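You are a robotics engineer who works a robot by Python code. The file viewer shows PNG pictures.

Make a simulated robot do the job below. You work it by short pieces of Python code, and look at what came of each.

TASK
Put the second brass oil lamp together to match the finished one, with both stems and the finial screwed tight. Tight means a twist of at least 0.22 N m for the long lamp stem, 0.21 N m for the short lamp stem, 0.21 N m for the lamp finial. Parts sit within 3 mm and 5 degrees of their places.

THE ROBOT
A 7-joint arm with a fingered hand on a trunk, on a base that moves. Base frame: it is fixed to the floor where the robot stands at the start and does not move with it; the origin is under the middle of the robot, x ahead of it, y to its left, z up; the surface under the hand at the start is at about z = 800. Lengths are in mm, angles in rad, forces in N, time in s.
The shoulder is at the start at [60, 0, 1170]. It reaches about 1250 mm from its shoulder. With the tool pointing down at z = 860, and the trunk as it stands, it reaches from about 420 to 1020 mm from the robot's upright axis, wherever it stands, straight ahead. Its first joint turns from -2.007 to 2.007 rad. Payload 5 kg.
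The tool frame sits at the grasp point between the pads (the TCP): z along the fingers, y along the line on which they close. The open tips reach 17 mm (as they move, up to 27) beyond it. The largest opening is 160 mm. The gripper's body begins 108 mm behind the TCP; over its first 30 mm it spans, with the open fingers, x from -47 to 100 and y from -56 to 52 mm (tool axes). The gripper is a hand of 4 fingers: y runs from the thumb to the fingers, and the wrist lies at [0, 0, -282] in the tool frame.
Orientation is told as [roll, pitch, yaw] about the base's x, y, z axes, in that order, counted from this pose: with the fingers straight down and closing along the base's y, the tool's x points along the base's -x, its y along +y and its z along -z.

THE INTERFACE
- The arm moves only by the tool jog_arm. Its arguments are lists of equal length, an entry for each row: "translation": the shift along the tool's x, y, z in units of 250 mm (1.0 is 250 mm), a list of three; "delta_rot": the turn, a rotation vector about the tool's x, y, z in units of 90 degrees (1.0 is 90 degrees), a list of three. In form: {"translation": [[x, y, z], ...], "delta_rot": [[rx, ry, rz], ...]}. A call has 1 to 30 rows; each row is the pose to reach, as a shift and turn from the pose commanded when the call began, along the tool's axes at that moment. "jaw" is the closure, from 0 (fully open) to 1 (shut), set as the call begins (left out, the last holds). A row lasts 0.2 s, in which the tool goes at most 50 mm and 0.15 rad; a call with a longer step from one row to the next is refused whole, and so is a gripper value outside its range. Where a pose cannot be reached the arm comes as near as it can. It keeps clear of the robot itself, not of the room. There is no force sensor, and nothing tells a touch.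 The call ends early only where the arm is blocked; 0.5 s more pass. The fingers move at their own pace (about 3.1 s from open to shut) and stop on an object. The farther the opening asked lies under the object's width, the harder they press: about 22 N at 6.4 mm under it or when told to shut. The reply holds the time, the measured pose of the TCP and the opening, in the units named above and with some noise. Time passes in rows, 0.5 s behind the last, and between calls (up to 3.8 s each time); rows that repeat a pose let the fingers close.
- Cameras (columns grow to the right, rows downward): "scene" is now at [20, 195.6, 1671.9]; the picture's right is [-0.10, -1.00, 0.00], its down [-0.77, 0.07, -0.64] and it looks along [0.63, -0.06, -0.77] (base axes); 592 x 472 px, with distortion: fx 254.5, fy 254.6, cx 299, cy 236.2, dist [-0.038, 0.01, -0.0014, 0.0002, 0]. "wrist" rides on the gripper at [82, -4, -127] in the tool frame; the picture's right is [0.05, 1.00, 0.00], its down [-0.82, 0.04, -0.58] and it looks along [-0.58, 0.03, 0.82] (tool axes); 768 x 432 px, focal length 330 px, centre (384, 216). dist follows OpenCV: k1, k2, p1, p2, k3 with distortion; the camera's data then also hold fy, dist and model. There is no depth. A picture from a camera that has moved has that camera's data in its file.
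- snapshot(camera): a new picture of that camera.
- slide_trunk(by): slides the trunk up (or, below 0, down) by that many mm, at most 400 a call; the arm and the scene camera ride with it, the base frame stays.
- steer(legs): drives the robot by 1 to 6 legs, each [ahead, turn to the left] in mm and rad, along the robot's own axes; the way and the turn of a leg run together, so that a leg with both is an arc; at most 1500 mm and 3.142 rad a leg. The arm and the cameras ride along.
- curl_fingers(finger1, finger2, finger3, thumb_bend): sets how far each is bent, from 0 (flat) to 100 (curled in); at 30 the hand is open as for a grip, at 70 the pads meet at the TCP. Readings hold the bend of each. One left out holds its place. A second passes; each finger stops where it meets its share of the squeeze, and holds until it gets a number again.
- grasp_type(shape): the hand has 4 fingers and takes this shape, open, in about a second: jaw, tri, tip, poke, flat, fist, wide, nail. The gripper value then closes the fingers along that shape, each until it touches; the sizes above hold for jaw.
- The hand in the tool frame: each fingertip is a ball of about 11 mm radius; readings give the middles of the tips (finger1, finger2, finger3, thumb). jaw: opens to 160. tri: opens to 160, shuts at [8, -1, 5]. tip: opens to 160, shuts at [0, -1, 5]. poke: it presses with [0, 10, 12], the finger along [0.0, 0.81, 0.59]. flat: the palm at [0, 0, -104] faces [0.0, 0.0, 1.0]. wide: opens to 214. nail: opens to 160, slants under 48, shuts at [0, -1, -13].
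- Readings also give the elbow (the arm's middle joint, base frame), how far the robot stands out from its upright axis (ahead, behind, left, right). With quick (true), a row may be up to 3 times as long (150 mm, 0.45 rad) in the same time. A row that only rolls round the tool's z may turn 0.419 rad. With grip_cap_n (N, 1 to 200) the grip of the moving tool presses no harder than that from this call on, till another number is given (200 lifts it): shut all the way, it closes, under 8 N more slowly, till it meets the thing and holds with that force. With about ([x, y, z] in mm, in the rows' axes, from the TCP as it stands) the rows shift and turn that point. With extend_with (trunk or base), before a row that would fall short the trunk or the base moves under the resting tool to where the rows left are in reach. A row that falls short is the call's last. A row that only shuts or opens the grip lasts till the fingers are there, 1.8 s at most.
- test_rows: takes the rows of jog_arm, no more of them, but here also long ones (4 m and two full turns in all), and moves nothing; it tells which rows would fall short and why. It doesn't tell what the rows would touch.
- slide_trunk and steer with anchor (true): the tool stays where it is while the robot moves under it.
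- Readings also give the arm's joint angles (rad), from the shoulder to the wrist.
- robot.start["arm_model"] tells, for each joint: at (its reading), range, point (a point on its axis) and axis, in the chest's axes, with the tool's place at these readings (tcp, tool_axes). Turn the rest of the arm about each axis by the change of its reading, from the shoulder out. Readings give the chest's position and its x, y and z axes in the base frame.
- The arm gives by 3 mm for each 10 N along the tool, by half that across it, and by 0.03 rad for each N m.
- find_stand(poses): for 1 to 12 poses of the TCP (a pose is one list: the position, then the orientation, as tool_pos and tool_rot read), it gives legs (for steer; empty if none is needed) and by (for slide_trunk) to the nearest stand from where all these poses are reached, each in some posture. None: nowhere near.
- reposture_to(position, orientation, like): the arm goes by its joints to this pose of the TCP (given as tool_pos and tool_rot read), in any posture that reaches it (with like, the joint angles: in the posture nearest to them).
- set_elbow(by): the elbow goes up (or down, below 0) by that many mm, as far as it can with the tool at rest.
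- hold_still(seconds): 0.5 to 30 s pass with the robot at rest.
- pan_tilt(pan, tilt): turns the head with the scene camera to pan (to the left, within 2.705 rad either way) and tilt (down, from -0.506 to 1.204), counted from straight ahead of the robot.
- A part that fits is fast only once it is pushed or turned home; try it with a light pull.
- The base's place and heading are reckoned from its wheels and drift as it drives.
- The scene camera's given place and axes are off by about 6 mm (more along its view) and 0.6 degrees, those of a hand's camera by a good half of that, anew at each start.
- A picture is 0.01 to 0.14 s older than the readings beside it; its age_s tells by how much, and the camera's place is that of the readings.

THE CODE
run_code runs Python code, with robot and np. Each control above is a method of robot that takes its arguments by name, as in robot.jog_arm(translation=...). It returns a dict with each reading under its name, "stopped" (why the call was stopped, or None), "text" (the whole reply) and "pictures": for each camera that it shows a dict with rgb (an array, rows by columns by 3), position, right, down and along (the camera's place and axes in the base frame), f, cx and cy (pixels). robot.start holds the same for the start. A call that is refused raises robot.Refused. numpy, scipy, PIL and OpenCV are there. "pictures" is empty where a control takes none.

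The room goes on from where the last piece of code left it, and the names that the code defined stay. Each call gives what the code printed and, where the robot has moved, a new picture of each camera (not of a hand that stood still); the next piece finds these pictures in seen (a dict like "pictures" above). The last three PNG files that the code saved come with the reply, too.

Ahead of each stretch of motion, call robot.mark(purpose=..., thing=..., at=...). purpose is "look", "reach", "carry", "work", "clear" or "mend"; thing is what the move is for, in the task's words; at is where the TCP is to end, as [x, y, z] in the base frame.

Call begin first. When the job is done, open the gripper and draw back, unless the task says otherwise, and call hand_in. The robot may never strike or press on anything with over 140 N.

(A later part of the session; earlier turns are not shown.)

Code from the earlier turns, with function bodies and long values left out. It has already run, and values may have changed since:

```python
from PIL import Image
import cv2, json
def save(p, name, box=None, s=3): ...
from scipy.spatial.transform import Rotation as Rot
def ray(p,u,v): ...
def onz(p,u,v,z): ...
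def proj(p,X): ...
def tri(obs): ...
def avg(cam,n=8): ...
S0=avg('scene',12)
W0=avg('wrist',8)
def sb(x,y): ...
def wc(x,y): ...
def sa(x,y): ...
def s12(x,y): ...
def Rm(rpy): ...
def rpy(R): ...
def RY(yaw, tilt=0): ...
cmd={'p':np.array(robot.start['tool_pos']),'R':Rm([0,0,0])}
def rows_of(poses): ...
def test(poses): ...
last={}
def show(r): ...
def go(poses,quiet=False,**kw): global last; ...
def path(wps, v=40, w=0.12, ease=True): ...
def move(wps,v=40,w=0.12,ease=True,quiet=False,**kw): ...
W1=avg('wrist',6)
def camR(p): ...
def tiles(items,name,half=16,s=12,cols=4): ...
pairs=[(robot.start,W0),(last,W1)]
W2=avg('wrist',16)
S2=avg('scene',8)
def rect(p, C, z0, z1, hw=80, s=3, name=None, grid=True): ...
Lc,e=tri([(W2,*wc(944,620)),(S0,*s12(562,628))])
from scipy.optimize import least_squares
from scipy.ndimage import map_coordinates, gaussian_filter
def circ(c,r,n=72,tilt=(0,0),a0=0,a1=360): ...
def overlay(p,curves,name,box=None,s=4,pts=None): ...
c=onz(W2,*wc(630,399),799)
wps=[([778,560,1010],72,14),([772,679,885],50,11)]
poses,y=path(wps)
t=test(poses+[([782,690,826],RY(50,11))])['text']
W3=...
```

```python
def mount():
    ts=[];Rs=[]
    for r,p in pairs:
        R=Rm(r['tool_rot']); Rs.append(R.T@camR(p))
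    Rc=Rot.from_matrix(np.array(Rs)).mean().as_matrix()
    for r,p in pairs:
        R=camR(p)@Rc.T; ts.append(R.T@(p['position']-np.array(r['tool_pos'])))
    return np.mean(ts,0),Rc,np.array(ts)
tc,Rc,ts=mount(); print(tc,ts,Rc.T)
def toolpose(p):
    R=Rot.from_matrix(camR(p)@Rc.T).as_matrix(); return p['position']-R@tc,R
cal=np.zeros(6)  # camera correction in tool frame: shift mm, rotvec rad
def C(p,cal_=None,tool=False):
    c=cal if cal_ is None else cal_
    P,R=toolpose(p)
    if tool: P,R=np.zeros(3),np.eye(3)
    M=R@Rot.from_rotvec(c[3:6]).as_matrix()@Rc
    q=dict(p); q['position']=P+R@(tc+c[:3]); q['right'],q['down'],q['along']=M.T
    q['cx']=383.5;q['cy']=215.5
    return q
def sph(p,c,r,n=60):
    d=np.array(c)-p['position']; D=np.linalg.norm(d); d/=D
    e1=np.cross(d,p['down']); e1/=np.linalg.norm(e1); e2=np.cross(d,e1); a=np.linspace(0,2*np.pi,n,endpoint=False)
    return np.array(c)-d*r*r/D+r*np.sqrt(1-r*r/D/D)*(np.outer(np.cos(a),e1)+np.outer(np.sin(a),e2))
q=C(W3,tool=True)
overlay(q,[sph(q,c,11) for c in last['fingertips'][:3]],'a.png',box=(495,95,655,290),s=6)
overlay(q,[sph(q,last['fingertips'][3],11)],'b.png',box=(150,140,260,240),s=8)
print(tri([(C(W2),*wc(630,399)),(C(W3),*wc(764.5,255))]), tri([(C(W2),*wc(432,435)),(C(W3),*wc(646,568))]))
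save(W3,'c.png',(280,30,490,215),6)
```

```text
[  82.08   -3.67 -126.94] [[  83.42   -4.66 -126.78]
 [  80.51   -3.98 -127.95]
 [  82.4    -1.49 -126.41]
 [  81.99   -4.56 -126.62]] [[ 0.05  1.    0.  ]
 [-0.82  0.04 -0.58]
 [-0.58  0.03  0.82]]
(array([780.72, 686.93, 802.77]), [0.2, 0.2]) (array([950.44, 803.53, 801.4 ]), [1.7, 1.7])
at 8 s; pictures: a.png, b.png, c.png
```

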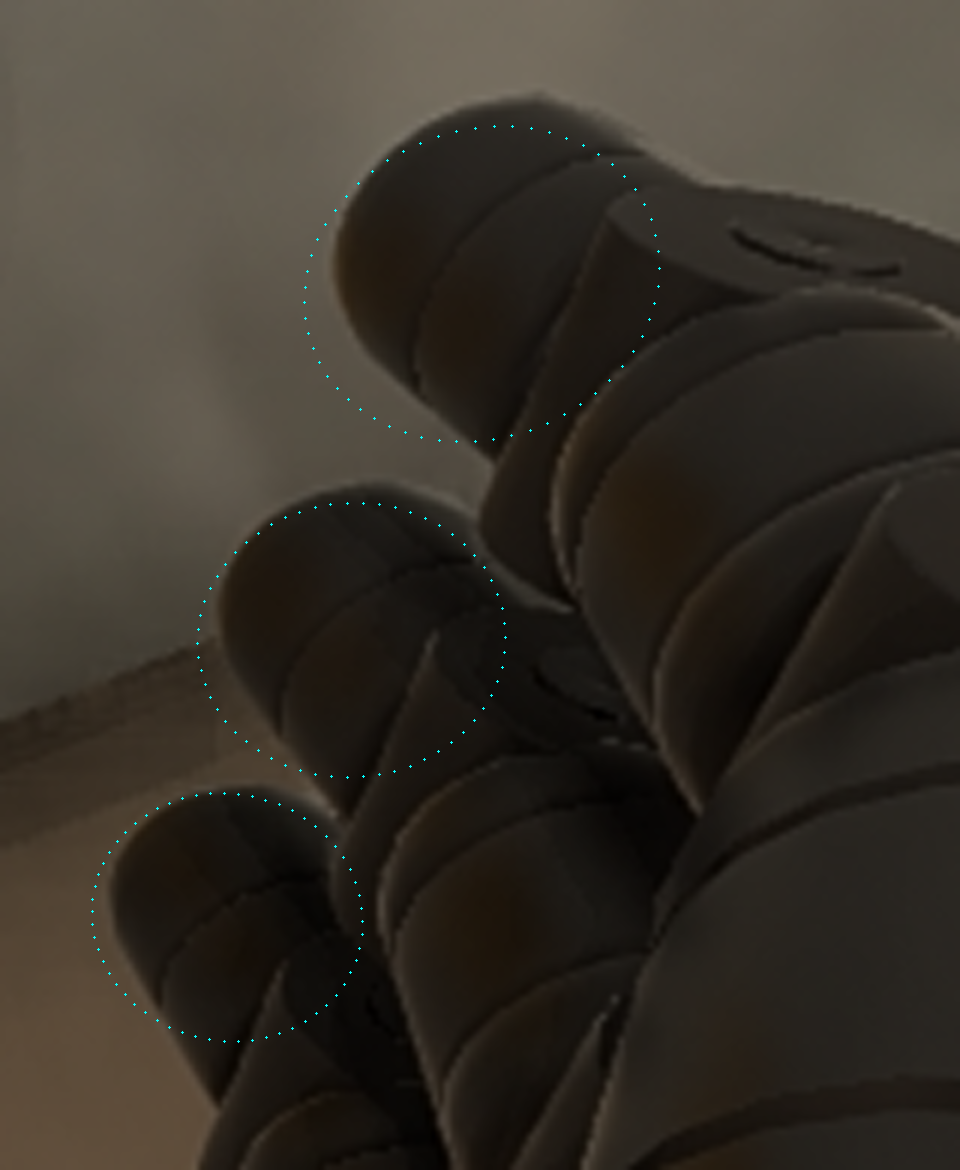

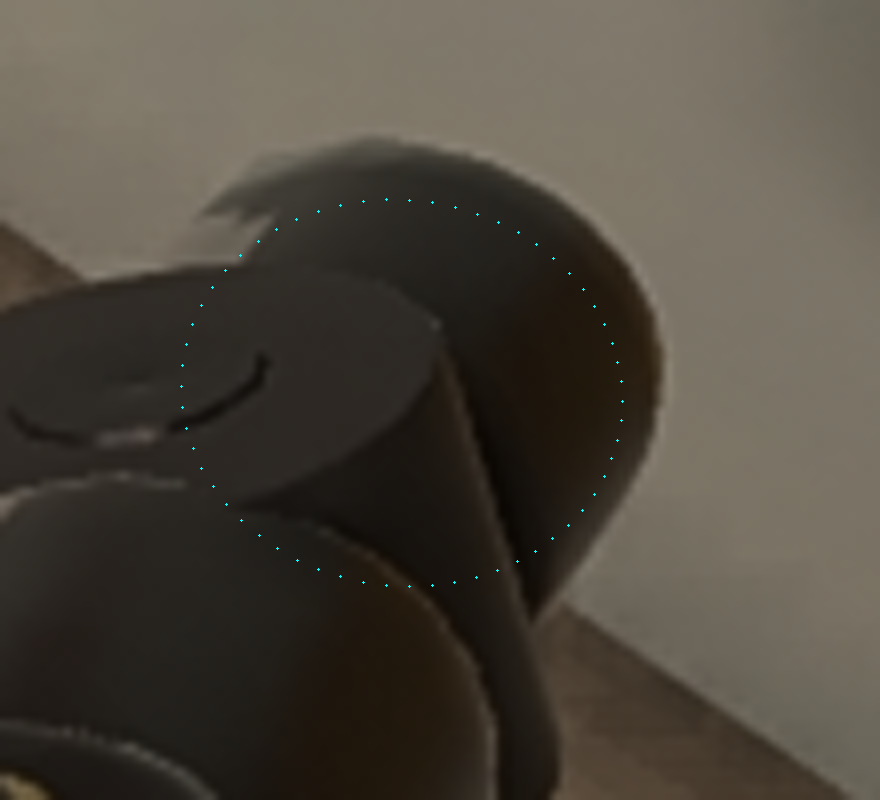

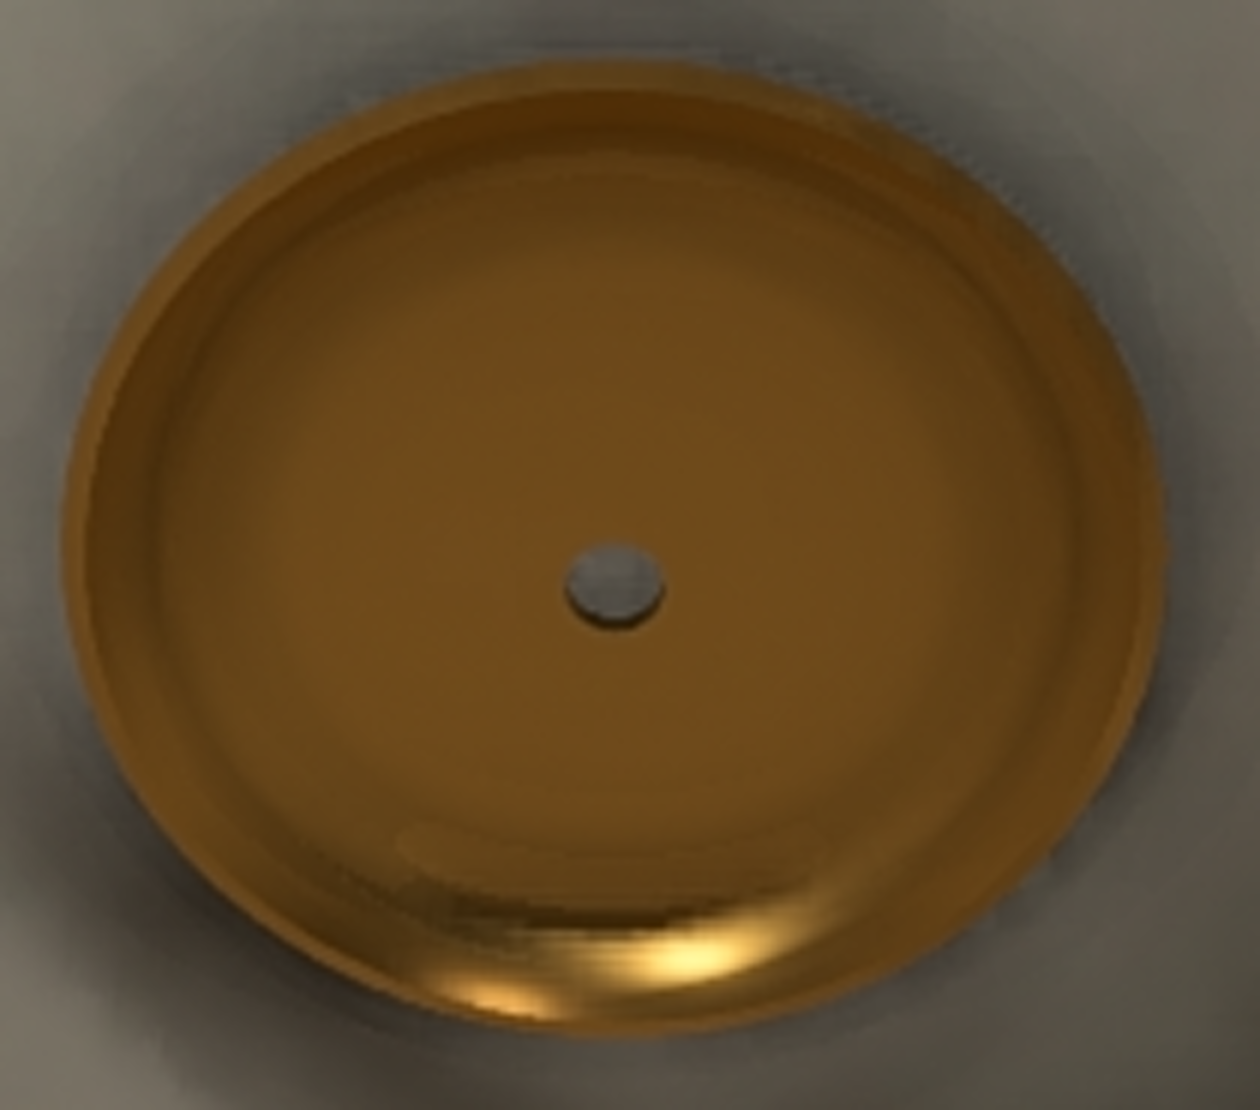

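```python
def edges(p,X,k=3.0,mode='col',minmag=3,closed=True):
    uv=proj(p,X); 
    t=(np.roll(uv,-1,0)-np.roll(uv,1,0)) if closed else np.gradient(uv,axis=0)
    t/=np.linalg.norm(t,axis=1)[:,None]; n=np.stack([t[:,1],-t[:,0]],1)
    im=p['rgb'].astype(float); s=np.arange(-k-1,k+1.01,0.2); out=[]
    G=[gaussian_filter(im[...,c],0.6) for c in range(3)]
    for i in range(len(uv)):
        if not(k+3<uv[i,0]<im.shape[1]-k-3 and k+3<uv[i,1]<im.shape[0]-k-3): continue
        pr=np.zeros((3,len(s)))
        for o in (-1,0,1):
            P=uv[i]+np.outer(s,n[i])+o*t[i]*.8
            pr+=np.array([map_coordinates(g,[P[:,1],P[:,0]],order=1) for g in G])/3
        if mode=='gold': g=np.abs(np.gradient((pr[0]-pr[2])/(pr.sum(0)+10)*300,s))
        elif mode=='lum': g=np.abs(np.gradient(pr.mean(0),s))*1.7
        else: g=np.linalg.norm(np.gradient(pr,s,axis=1),axis=0)
        g=gaussian_filter(g,2); j=np.argmax(g)
        if j<4 or j>len(s)-5 or g[j]<minmag: continue
        d=(g[j-1]-g[j+1])/(2*(g[j-1]-2*g[j]+g[j+1])-1e-12)
        out.append(uv[i]+n[i]*(s[j]+d*.2))
    return np.array(out).reshape(-1,2)
def rays(p,uv):
    uv=np.atleast_2d(uv); x=(uv[:,0]-p['cx'])/p['f']; y=(uv[:,1]-p['cy'])/p['f']
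    return np.outer(x,p['right'])+np.outer(y,p['down'])+p['along']
def cres(p,uv,c,r,nrm=(0,0,1)):
    # pixel-scaled distance of image points from a circle
    nrm=np.array(nrm,float); c=np.array(c,float)
    def f(uv):
        d=rays(p,uv); t=((c-p['position'])@nrm)/(d@nrm); X=p['position']+d*t[:,None]
        return np.linalg.norm(X-c,axis=1)-r
    f0=f(uv); gx=(f(uv+[.1,0])-f0)/.1; gy=(f(uv+[0,.1])-f0)/.1
    return f0/np.hypot(gx,gy)
def fitcirc(views,c,r,fixz=False,fixr=False,k=(5,2.5,1.5),mode='col',arcs=None,n=90):
    x=np.array([*c,r],float)
    for kk in k:
        E=[]
        for i,p in enumerate(views):
            a=arcs[i] if arcs and arcs[i] else [(0,360)]
            E.append(np.vstack([edges(p,circ(x[:3],x[3],max(6,int(n*(a1-a0)/360)),a0=a0,a1=a1),kk,mode,closed=(a1-a0>=360)) for a0,a1 in a]))
        def res(y): return np.r_[np.concatenate([cres(p,e,y[:3],y[3]) for p,e in zip(views,E)]),(y[2]-c[2])*(100 if fixz else .01),(y[3]-r)*(100 if fixr else .01)]
        s=least_squares(res,x,loss='soft_l1',f_scale=.3); x=s.x
    return x,E,float(np.median(np.abs(s.fun)))
CI={}
x,E,m=fitcirc([C(W2),C(W3)],[781,687,813],57.5,mode='gold'); print('dish rim',x,m); CI['dishrim']=(x,[(W2,E[0]),(W3,E[1])])
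x,E,m=fitcirc([C(W2),C(W3)],[780.7,687,802.7],5.2,n=24,k=(2,1.5),mode='gold'); print('dish hole',x,m); CI['dishhole']=(x,[(W2,E[0]),(W3,E[1])])
x,E,m=fitcirc([C(W0),C(W1)],[700.7,0.4,797],72,mode='gold'); print('foot rim',x,m); CI['footrim']=(x,[(W0,E[0]),(W1,E[1])])
x,E,m=fitcirc([C(W0),C(W1)],[700.7,0.4,850],23,k=(3,2,1.5)); print('foot top',x,m); CI['foottop']=(x,[(W0,E[0]),(W1,E[1])])
x,E,m=fitcirc([C(W0),C(W1)],[828.9,-7.9,887],15.5,n=40,k=(3,2,1.5)); print('long top',x,m); CI['longtop']=(x,[(W0,E[0]),(W1,E[1])])
x,E,m=fitcirc([C(W0),C(W1)],[803.3,-144.2,862],13,n=40,k=(3,2,1.5)); print('short top',x,m); CI['shorttop']=(x,[(W0,E[0]),(W1,E[1])])
for W,nm,bx in ((W0,'a.png',(350,65,550,280)),(W1,'b.png',(175,0,475,230))):
    overlay(C(W),[circ(CI[k][0][:3],CI[k][0][3],40) for k in ('footrim','foottop','longtop','shorttop')],nm,box=bx,s=5,pts=np.vstack([e for k in ('footrim','foottop','longtop','shorttop') for w,e in CI[k][1] if w is W]))
```

```text
dish rim [781.89 688.47 811.18  58.27] 0.33642647592420194
dish hole [780.54 686.75 802.03   4.97] 0.08656639441952961
foot rim [700.37   0.06 796.24  74.48] 0.1388206883811082
foot top [700.05   0.03 852.19  25.02] 0.28615338896463605
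long top [827.86  -7.83 884.7   17.53] 0.15946184446980846
short top [ 802.84 -143.62  861.17   14.19] 0.42753491471426175
at 8 s; pictures: a.png, b.png
```

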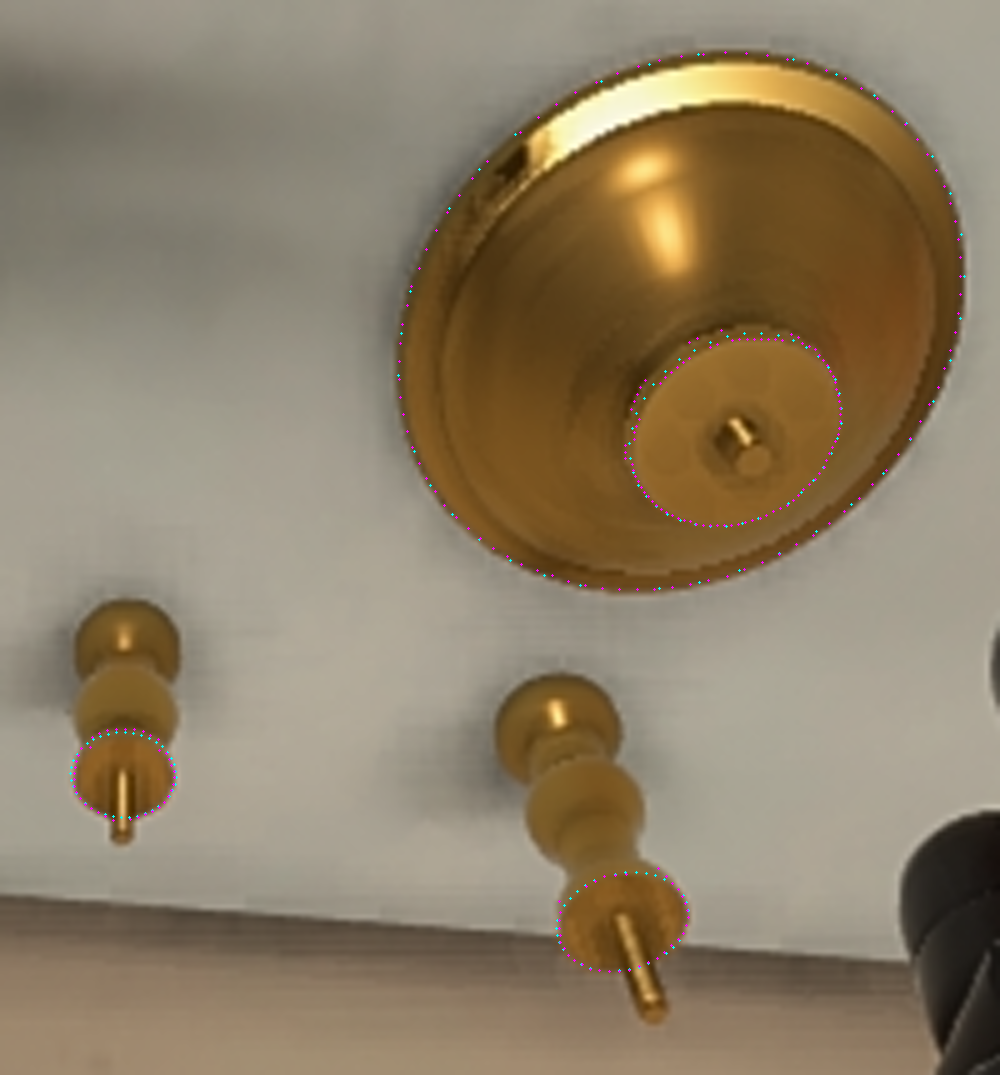

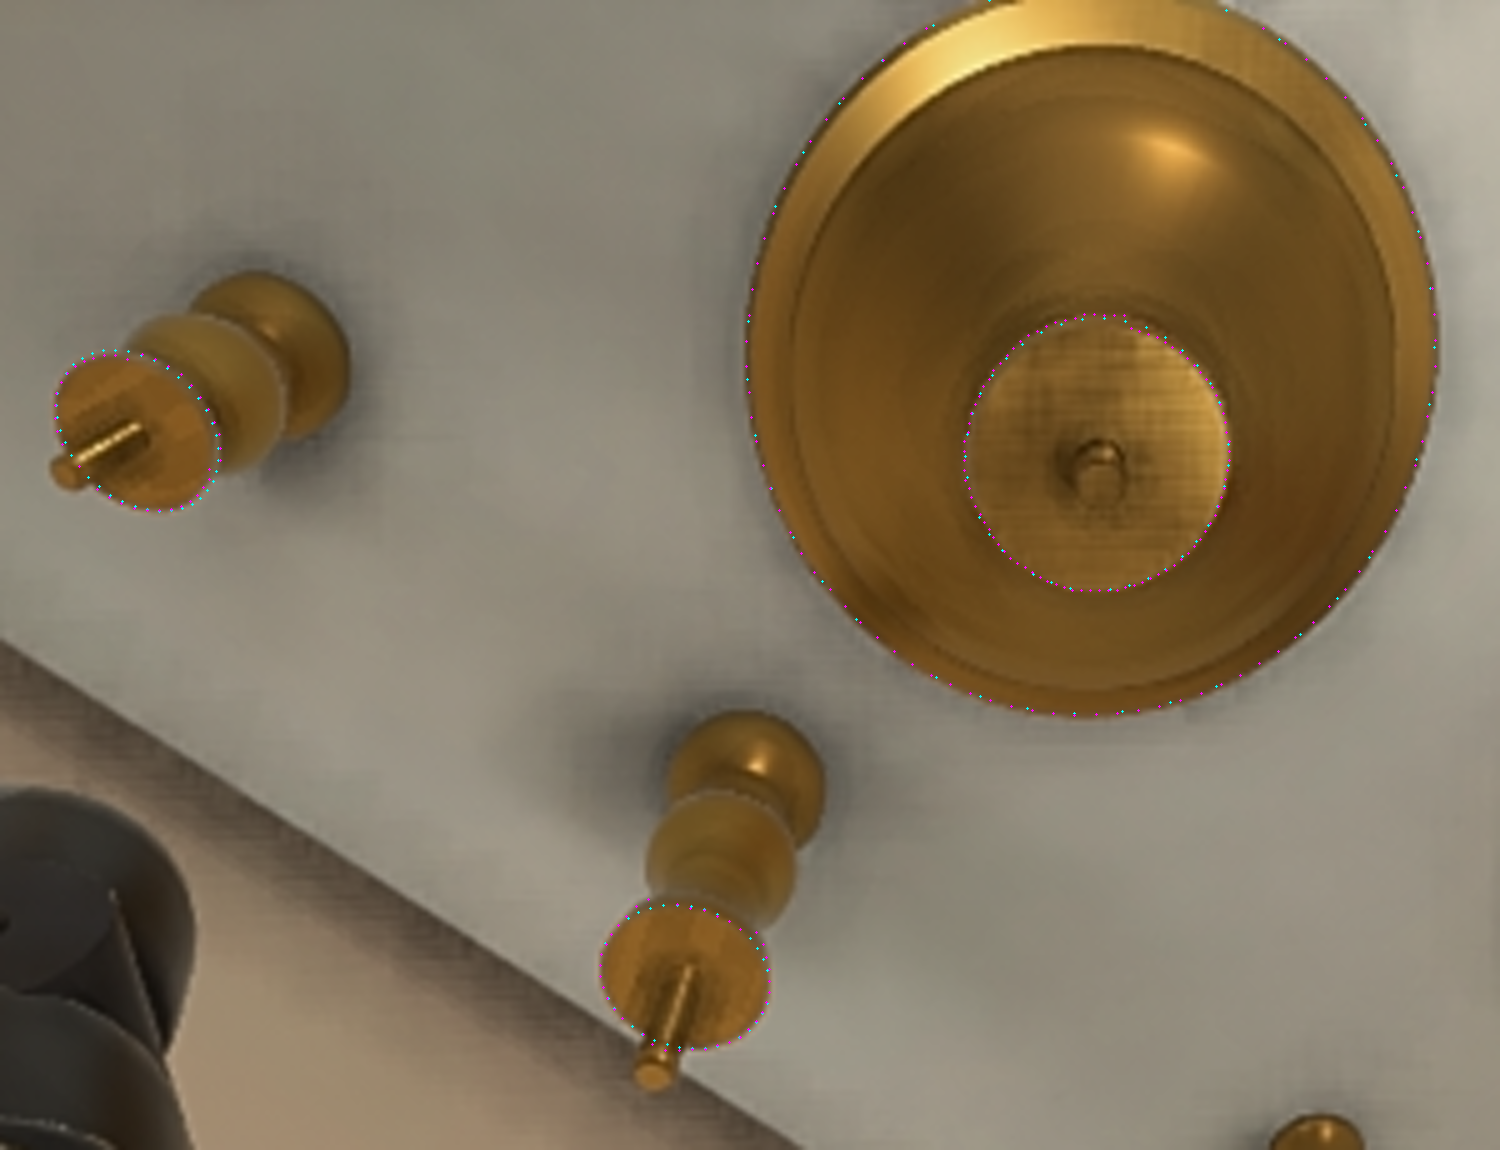

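```python
def line_edges(p,a,b,n=40,k=3,mode='col'):
    q=C(p); X=np.array([onz(q,*(np.array(a)+(np.array(b)-np.array(a))*t),797) for t in np.linspace(0,1,n)])
    return edges(q,X,k,mode,minmag=1.5,closed=False)
LN={'back':[(W0,line_edges(W0,(5,218),(110,226),15)),(W0,line_edges(W0,(220,235),(465,253))),(W1,line_edges(W1,(4,20),(160,124))),(W1,line_edges(W1,(200,150),(290,208),20)),(W1,line_edges(W1,(330,233),(525,352))),(W2,line_edges(W2,(202,8),(211,150))),(W3,line_edges(W3,(4,69),(150,170))),(W3,line_edges(W3,(225,217),(318,281),25))],
'left':[(W2,line_edges(W2,(222,218),(425,257))),(W3,line_edges(W3,(330,281),(525,205))),(W3,line_edges(W3,(672,144),(762,108),20))]}
ims=[]
for W in (W0,W1,W2,W3):
    ims.append(overlay(W,[],None,box=(0,0,768,380),s=1,pts=np.vstack([e for k in LN for w,e in LN[k] if w is W])))
Image.fromarray(np.vstack([np.hstack(ims[:2]),np.hstack(ims[2:])])).save('a.png')
tiles([(W0,wc(1168,40)),(W1,wc(1085,30)),(W0,wc(1183,222)),(W1,wc(998,247)),(W2,(216,217.5)),(W3,(323,283.5)),(W0,wc(1322,37)),(W1,wc(1195,134))],'b.png')
```

```text
at 8 s; pictures: a.png, b.png
```

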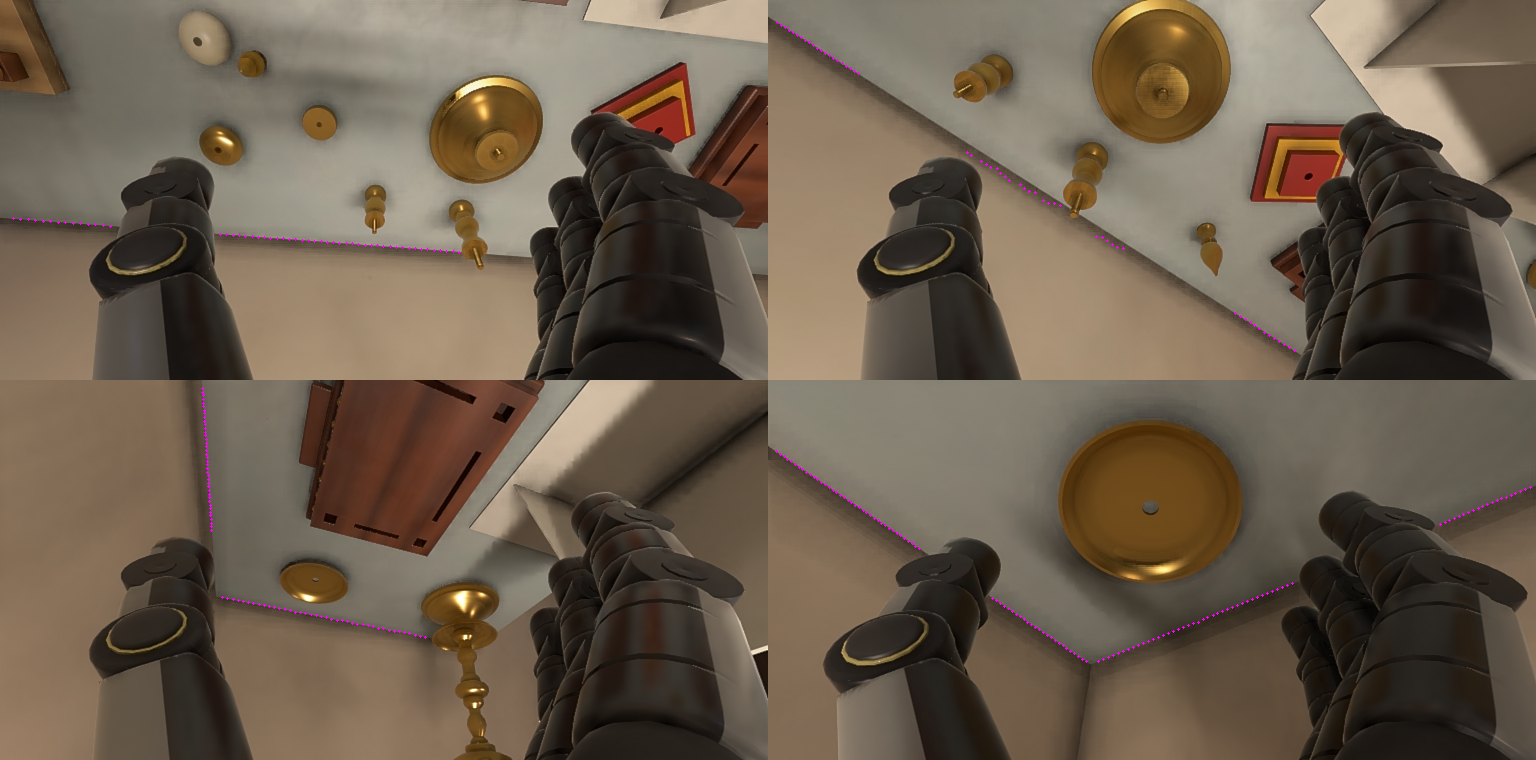

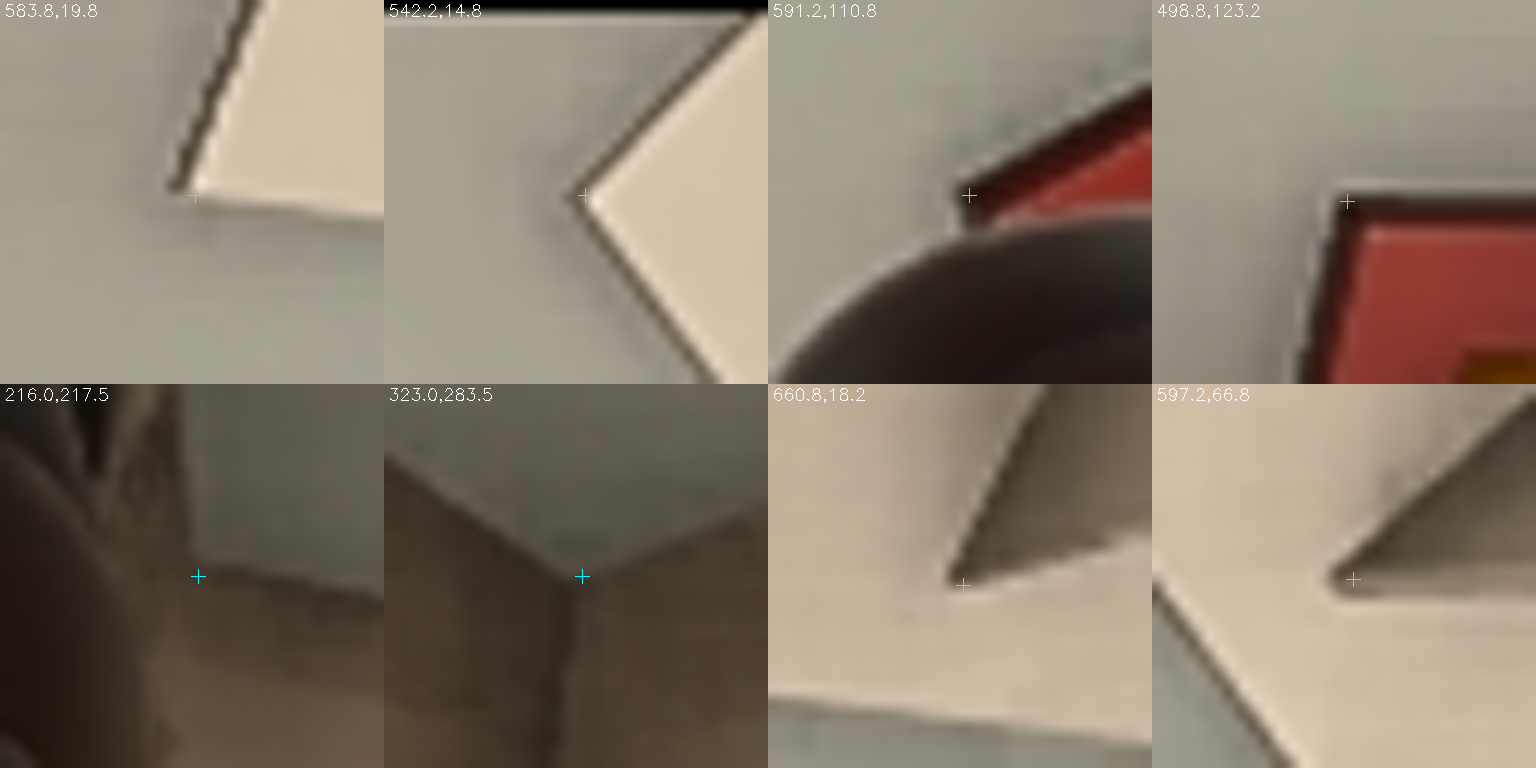

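```python
LN['back'][3]=(W1,line_edges(W1,(204,155),(290,210),20)); LN['back'][4]=(W1,line_edges(W1,(330,236),(525,353)))
PT={'footstud':[(W0,500.2,156.6),(W1,394.4,96.7)],'longtip':[(W0,480.2,267.6),(W1,305.1,215.0)],'shorttip':[(W0,373.9,231.7),(W1,188.2,94.4)],'redhole':[(W0,658.5,130.4),(W1,540.1,175.9)],
'cardcorner':[(W0,583.3,19.5),(W1,542.2,15.1)],'red1':[(W0,589.6,110.2),(W1,497.9,122.5)]}
COAX=[['footrim','foottop','footstud'],['longtop','longtip'],['shorttop','shorttip'],['dishrim','dishhole']]
def lres(p,uv,a,d):
    n=np.cross(np.array(a)-p['position'],d); l=np.array([n@p['right'],n@p['down'],n@p['along']])
    return ((uv[:,0]-p['cx'])*l[0]+(uv[:,1]-p['cy'])*l[1]+p['f']*l[2])/np.hypot(l[0],l[1])
def BA(extra=None,verbose=True,sp=0.25,sr=0.0003):
    views=[]
    for W in [w for k in CI for w,e in CI[k][1]]+[o[0] for k in PT for o in PT[k]]+[w for k in LN for w,e in LN[k]]:
        if not any(W is v for v in views): views.append(W)
    vi=lambda W:[i for i,v in enumerate(views) if v is W][0]
    ck=list(CI); pk=list(PT); nv=len(views)
    x0=np.r_[cal,[799,910,0.055,803,0.],np.concatenate([CI[k][0] for k in ck]),np.concatenate([tri([(C(w),u,v) for w,u,v in PT[k]])[0] for k in pk]),np.zeros(6*nv)]
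    def unpack(x):
        i=11; cs={k:x[i+4*j:i+4*j+4] for j,k in enumerate(ck)}; i+=4*len(ck)
        ps={k:x[i+3*j:i+3*j+3] for j,k in enumerate(pk)}; i+=3*len(pk)
        return cs,ps,x[i:].reshape(-1,6)
    def res(x,parts=False):
        cs,ps,dv=unpack(x); zt,xb,ang,yl,da=x[6:11]; Q=[]
        for W,d in zip(views,dv):
            q=C(W,x[:6]); q['position']=q['position']+d[:3]*sp; M=Rot.from_rotvec(d[3:]*sr).as_matrix()
            for k in ('right','down','along'): q[k]=M@q[k]
            Q.append(q)
        R={}
        for k in ck:
            for w,e in CI[k][1]:
                if len(e): R[k+str(vi(w))]=cres(Q[vi(w)],e,cs[k][:3],cs[k][3])/.3*min(1,np.sqrt(8/len(e)))
        for k in pk:
            for w,u,v in PT[k]: R[k+str(vi(w))]=(proj(Q[vi(w)],ps[k])[0]-[u,v])/.3
        for j,(w,e) in enumerate(LN['back']): R['back%d'%j]=lres(Q[vi(w)],e,[xb,0,zt],[np.sin(ang),np.cos(ang),0])/.3*min(1,np.sqrt(3/len(e)))
        for j,(w,e) in enumerate(LN['left']): R['left%d'%j]=lres(Q[vi(w)],e,[900,yl,zt],[np.cos(ang+da),-np.sin(ang+da),0])/.3*min(1,np.sqrt(3/len(e)))
        al={**cs,**ps}
        R['coax']=np.concatenate([(al[g[0]][:2]-al[k][:2])/.15 for g in COAX for k in g[1:]])
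        R['prior']=np.r_[x[:3]/2.5,x[3:6]/.005,da/.0005,(ps['red1'][2]-zt)/.5,dv.ravel()]
        if extra: R['extra']=extra(x,cs,ps)
        return R if parts else np.concatenate(list(R.values()))
    s=least_squares(res,x0,loss='soft_l1',f_scale=1.5,x_scale='jac')
    cov=np.linalg.pinv(s.jac.T@s.jac); sd=np.sqrt(np.diag(cov)); cs,ps,dv=unpack(s.x)
    if verbose:
        print('cal',s.x[:3],np.degrees(s.x[3:6]),'sd',sd[:3],np.degrees(sd[3:6]),'table',s.x[6:11],sd[6],'cost',s.cost)
        for k,v in {**cs,**ps}.items(): print(' ',k,v)
        print({k:round(float(np.sqrt(np.mean(v**2))),2) for k,v in res(s.x,True).items()}); print(dv)
    return s.x,cs,ps
x,cs,ps=BA()
cal=x[:6].copy()
q=C(W3,tool=True)
a=overlay(q,[sph(q,c,11) for c in last['fingertips'][:3]],None,box=(495,95,655,290),s=5)
b=overlay(q,[sph(q,last['fingertips'][3],11)],None,box=(130,95,290,290),s=5)
Image.fromarray(np.hstack([b,a])).save('a.png')
```

```text
cal [ 1.12 -0.76  0.64] [-0.16  0.28  0.08] sd [0.69 1.26 2.44] [0.08 0.06 0.07] table [795.04 909.38   0.05 805.54  -0.  ] 2.358857511278639 cost 401.7508915933466
  dishrim [781.64 687.58 807.72  58.77]
  dishhole [781.33 687.41 795.73   5.07]
  footrim [695.02  -2.66 802.95  72.97]
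  foottop [695.04  -2.71 857.95  24.5 ]
  longtop [819.79 -10.72 889.86  17.18]
  shorttop [ 796.52 -143.76  864.61   13.9 ]
  footstud [695.06  -2.64 873.25]
  longtip [819.8  -10.73 924.66]
  shorttip [ 796.54 -143.72  890.9 ]
  redhole [668.53 195.61 835.28]
  cardcorner [560.91  76.2  802.08]
  red1 [659.16 127.67 795.22]
{'dishrim0': 0.62, 'dishrim1': 0.47, 'dishhole0': 0.57, 'dishhole1': 0.5, 'footrim2': 0.22, 'footrim3': 0.15, 'foottop2': 0.71, 'foottop3': 0.46, 'longtop2': 0.66, 'longtop3': 0.89, 'shorttop2': 0.73, 'shorttop3': 0.97, 'footstud2': 0.53, 'footstud3': 0.87, 'longtip2': 0.84, 'longtip3': 0.56, 'shorttip2': 0.04, 'shorttip3': 0.33, 'redhole2': 0.17, 'redhole3': 0.19, 'cardcorner2': 0.32, 'cardcorner3': 0.34, 'red12': 1.32, 'red13': 0.8, 'back0': 0.43, 'back1': 0.77, 'back2': 0.94, 'back3': 11.36, 'back4': 6.98, 'back5': 0.13, 'back6': 0.25, 'back7': 0.44, 'left0': 0.21, 'left1': 0.34, 'left2': 0.3, 'coax': 0.77, 'prior': 1.19}
[[ 0.66  0.32  0.97  0.53 -0.2  -0.34]
 [-0.09 -0.35 -0.58  0.42  0.64 -1.13]
 [ 1.15 -0.35  0.61 -0.17 -1.28 -0.06]
 [-4.9   0.38 -1.02 -0.83  1.97  2.31]]
at 8 s; pictures: a.png
```

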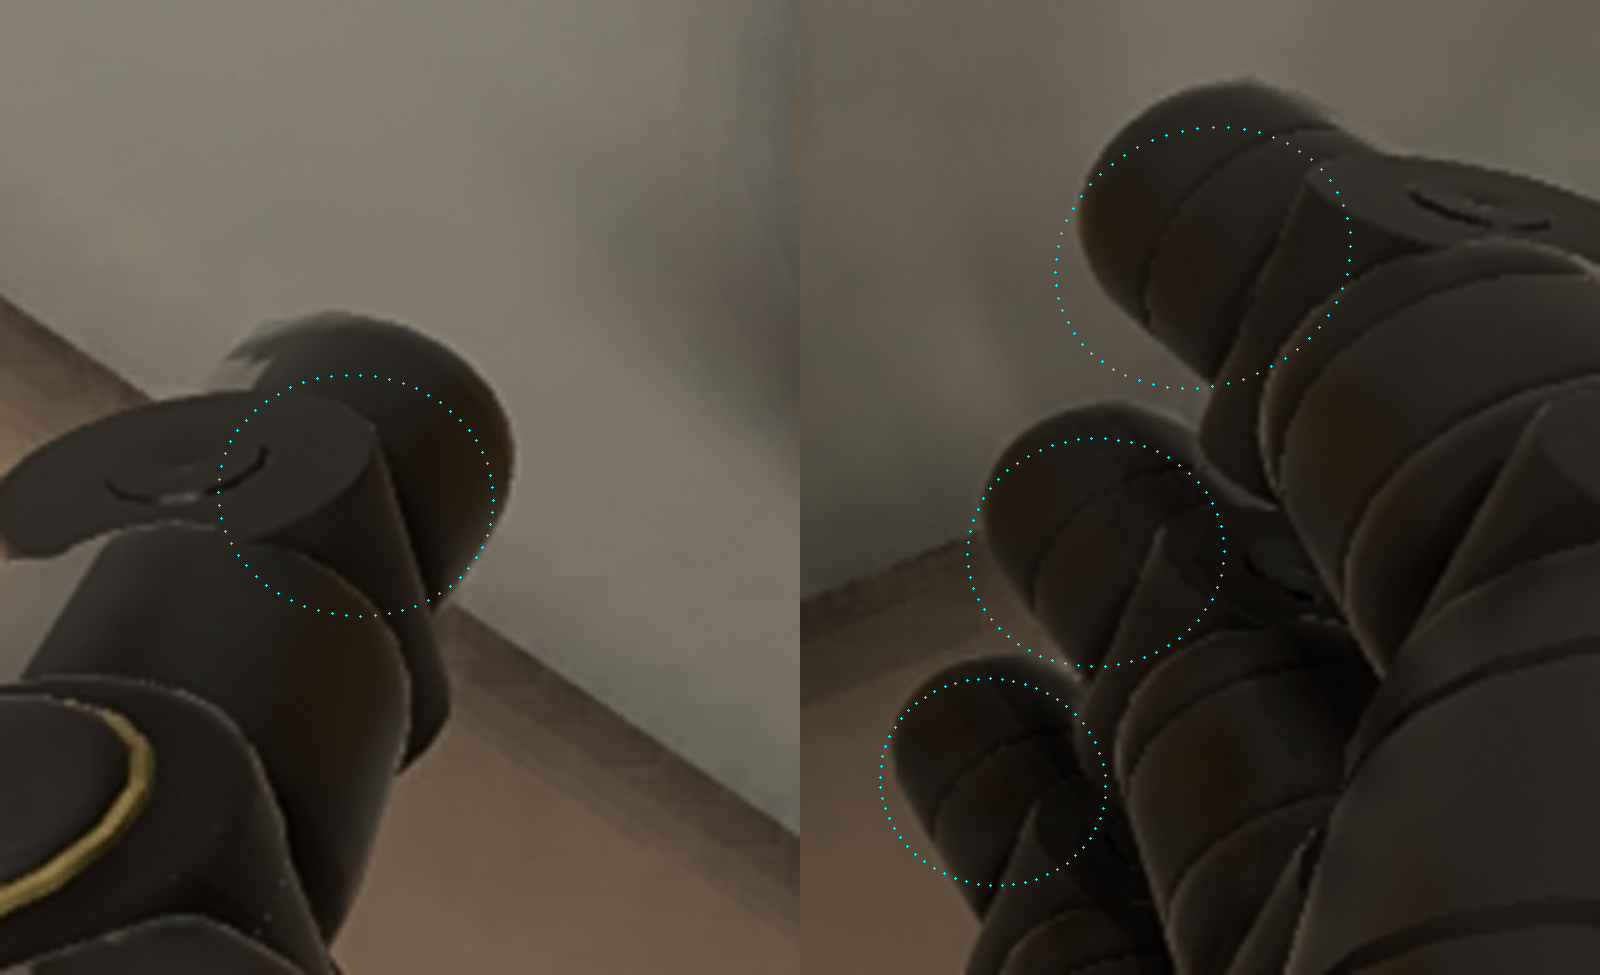

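```python
e=LN['back'][2][1]; k_,b_=np.polyfit(e[:,0],e[:,1],1); print(k_,b_,k_*204+b_,k_*525+b_)
save(W1,'b.png',(180,130,540,370),4)
LN['back'][3]=(W1,line_edges(W1,(204,k_*204+b_),(285,k_*285+b_),20,k=2)); LN['back'][4]=(W1,line_edges(W1,(335,k_*335+b_),(525,k_*525+b_),k=2))
print(len(LN['back'][3][1]),len(LN['back'][4][1]))
cal=np.zeros(6)
x,cs,ps=BA()
cal=x[:6].copy()
q=C(W3,tool=True)
a=overlay(q,[sph(q,c,11) for c in last['fingertips'][:3]],None,box=(495,95,655,290),s=5)
b=overlay(q,[sph(q,last['fingertips'][3],11)],None,box=(130,95,290,290),s=5)
Image.fromarray(np.hstack([b,a])).save('a.png')
```

```text
0.6343936110530667 16.456254311319157 145.87255096614476 349.51290011417916
20 40
cal [ 1.   -0.36  0.4 ] [-0.22  0.15  0.3 ] sd [0.61 1.03 2.39] [0.07 0.05 0.06] table [796.15 908.29   0.05 806.17  -0.  ] 2.2784605678308547 cost 116.14487303674325
  dishrim [781.58 688.06 808.63  58.71]
  dishhole [781.25 687.88 796.68   5.07]
  footrim [697.4   -1.26 800.88  73.51]
  foottop [697.41  -1.33 855.88  24.72]
  longtop [822.64 -10.19 888.89  17.3 ]
  shorttop [ 798.46 -143.81  863.58   13.97]
  footstud [697.44  -1.25 871.2 ]
  longtip [822.65 -10.2  923.81]
  shorttip [ 798.47 -143.79  889.98]
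  redhole [671.75 199.48 832.4 ]
  cardcorner [562.64  78.84 799.5 ]
  red1 [661.49 128.53 796.18]
{'dishrim0': 0.63, 'dishrim1': 0.46, 'dishhole0': 0.58, 'dishhole1': 0.5, 'footrim2': 0.24, 'footrim3': 0.14, 'foottop2': 0.71, 'foottop3': 0.46, 'longtop2': 0.65, 'longtop3': 0.88, 'shorttop2': 0.73, 'shorttop3': 0.97, 'footstud2': 0.5, 'footstud3': 0.74, 'longtip2': 0.57, 'longtip3': 0.26, 'shorttip2': 0.09, 'shorttip3': 0.19, 'redhole2': 0.07, 'redhole3': 0.08, 'cardcorner2': 0.02, 'cardcorner3': 0.02, 'red12': 0.44, 'red13': 0.49, 'back0': 0.23, 'back1': 0.15, 'back2': 0.17, 'back3': 0.06, 'back4': 0.08, 'back5': 0.18, 'back6': 0.1, 'back7': 0.17, 'left0': 0.04, 'left1': 0.21, 'left2': 0.17, 'coax': 0.8, 'prior': 0.36}
[[ 0.2   0.2   0.46  0.2  -0.14 -0.01]
 [-0.17 -0.2  -0.48 -0.31  0.22  0.14]
 [ 0.37  0.03  0.46 -0.06 -0.29  0.23]
 [-0.4  -0.03 -0.44  0.18  0.24 -0.5 ]]
at 8 s; pictures: b.png, a.png
```

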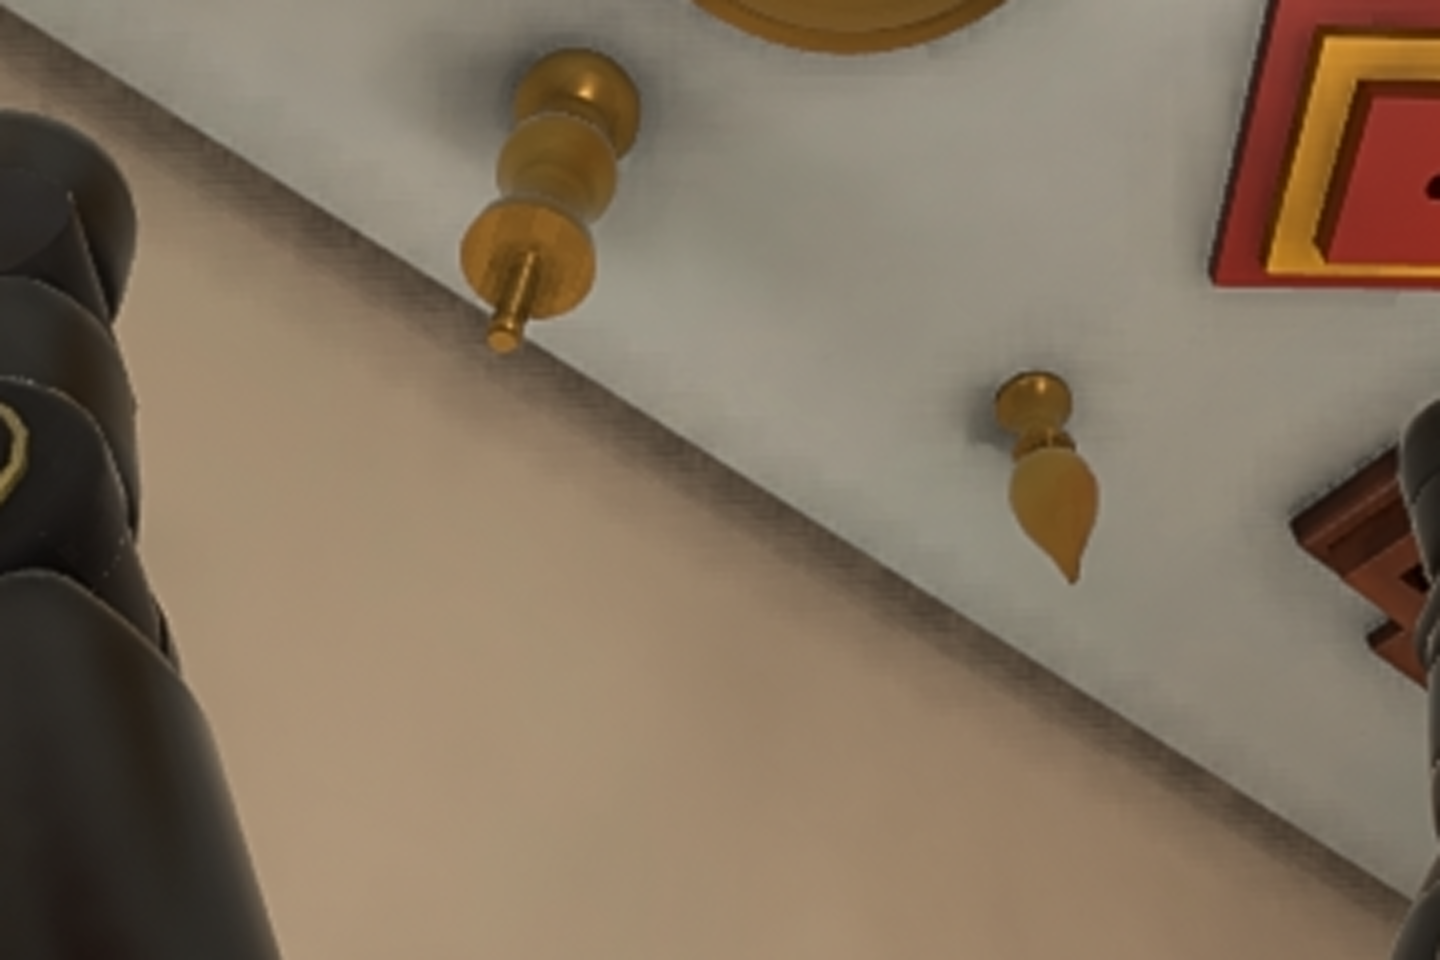

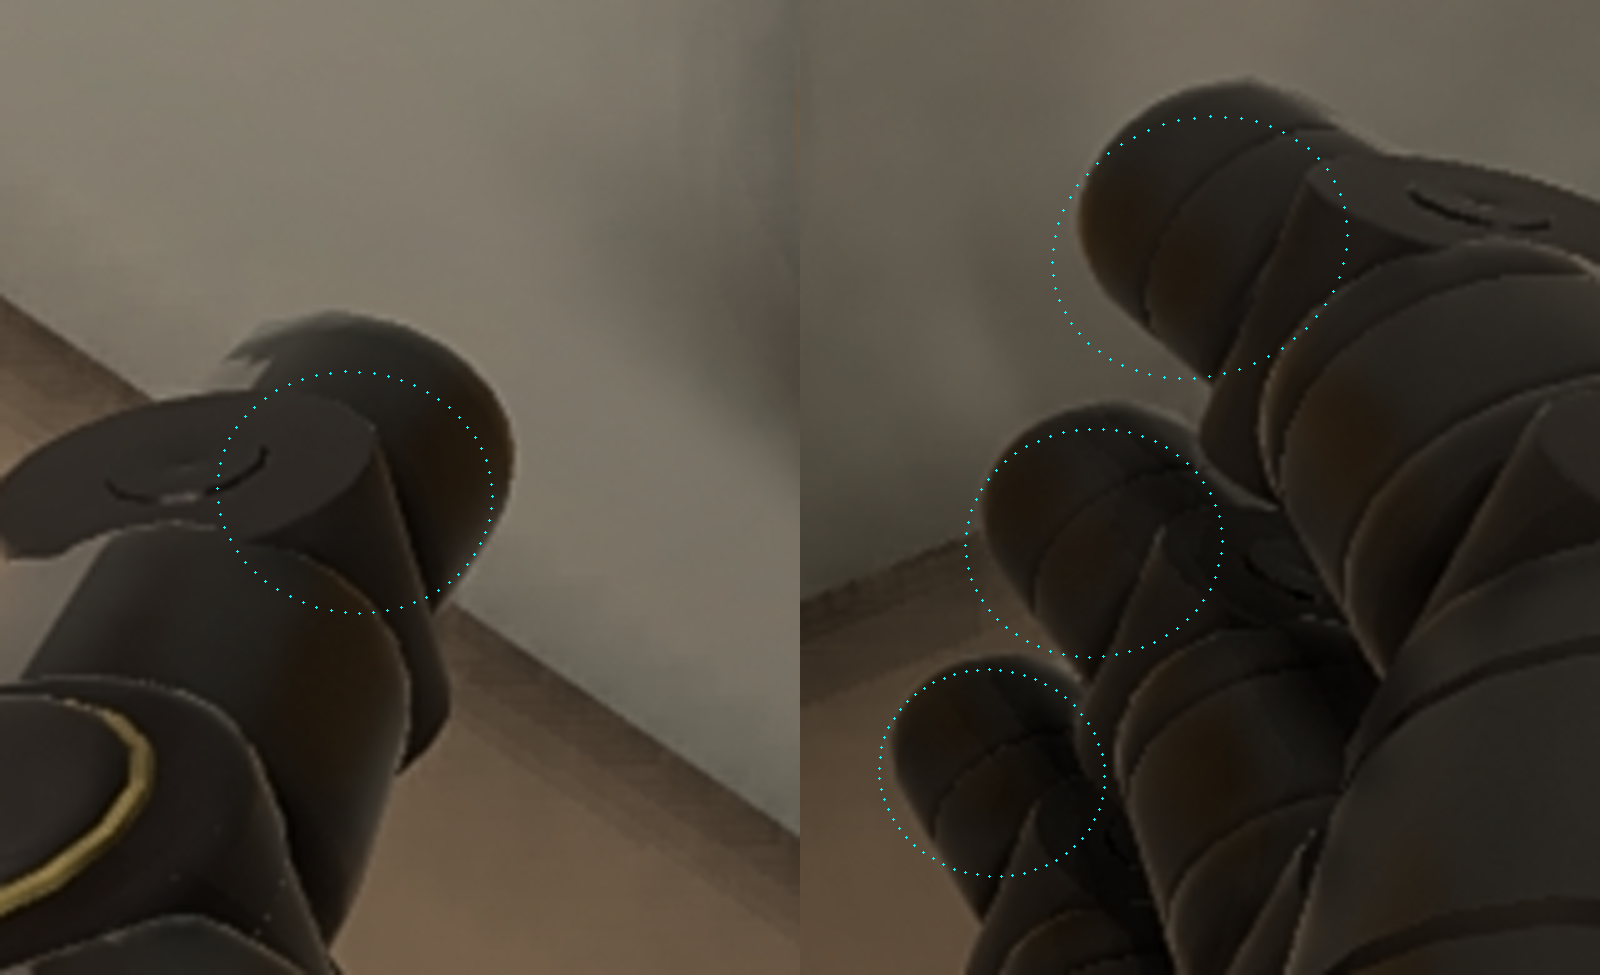

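```python
print('tool from camera',toolpose(W3)[0],np.degrees(rpy(toolpose(W3)[1])),'cmd',cmd['p'])
for W,c in ((W1,[705,-10,1050]),(W2,[770,330,1060])): print(toolpose(W)[0]-c,np.degrees(rpy(toolpose(W)[1])))
r=robot.grasp_type(shape='tip'); show(r); print(r['fingertips'])
wps=[([780.5,686.5,835],57,11)]
poses,y=path(wps,v=20); t=test(poses+[([781,687,818],RY(57,11))])['text']; print(t)
if t.startswith('every'):
    r=move(wps,v=20,jaw=0.14); print(r['fingertips'])
    W4=avg('wrist',8); pairs.append((r,W4)); save(W4,'a.png',None,2)
    print('tool from camera',toolpose(W4)[0],np.degrees(rpy(toolpose(W4)[1])))
```

```text
tool from camera [772.36 678.14 885.92] [  0.03 -10.87  50.05] cmd [772. 679. 885.]
[-1.74 -0.34  0.51] [-0.04 -0.1  35.  ]
[-3.47 -0.27 -0.3 ] [  0.22 -20.09 104.95]
stopped None | t 8.7 pos [771.3, 678.3, 886.5] rot [ -0.06 -10.94  50.08] w 159.5 bend [4.0, 30.0, 4.0, 28.0]
  q [-0.6, 1.269, 0.475, 0.719, -0.494, 1.035, -1.515] elbow [453.7, 293.0, 1281.0] chest [-0.0, 0.5, 1169.5] | cmd [772. 679. 885.] [ -0. -11.  50.]
[[30.6, 122.4, -12.6], [0.0, 90.9, 6.6], [-30.3, 121.9, -13.4], [0.0, -92.7, 4.3]]
every row is in reach
fingertips at the last pose, as now bent (base frame): [[660.0, 727.0, 826.0], [705.0, 738.0, 813.0], [693.0, 777.0, 837.0], [859.0, 638.0, 815.0]]
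stopped None | t 10.0 pos [781.0, 685.8, 835.5] rot [ -0.11 -11.12  57.12] w 136.1 bend [3.0, 37.0, 0.0, 36.0]
  q [-0.614, 1.384, 0.499, 0.59, -0.501, 1.047, -1.677] elbow [453.7, 302.1, 1225.5] chest [-0.1, 0.3, 1169.6] | cmd [780.5 686.5 835. ] [  0. -11.  57.]
[[30.1, 122.8, -14.1], [-0.1, 77.6, 7.0], [-30.0, 124.1, -15.6], [-0.2, -80.2, 4.9]]
tool from camera [779.2  687.23 834.89] [ -0.04 -11.13  57.19]
at 10 s; pictures: scene, wrist, a.png
```

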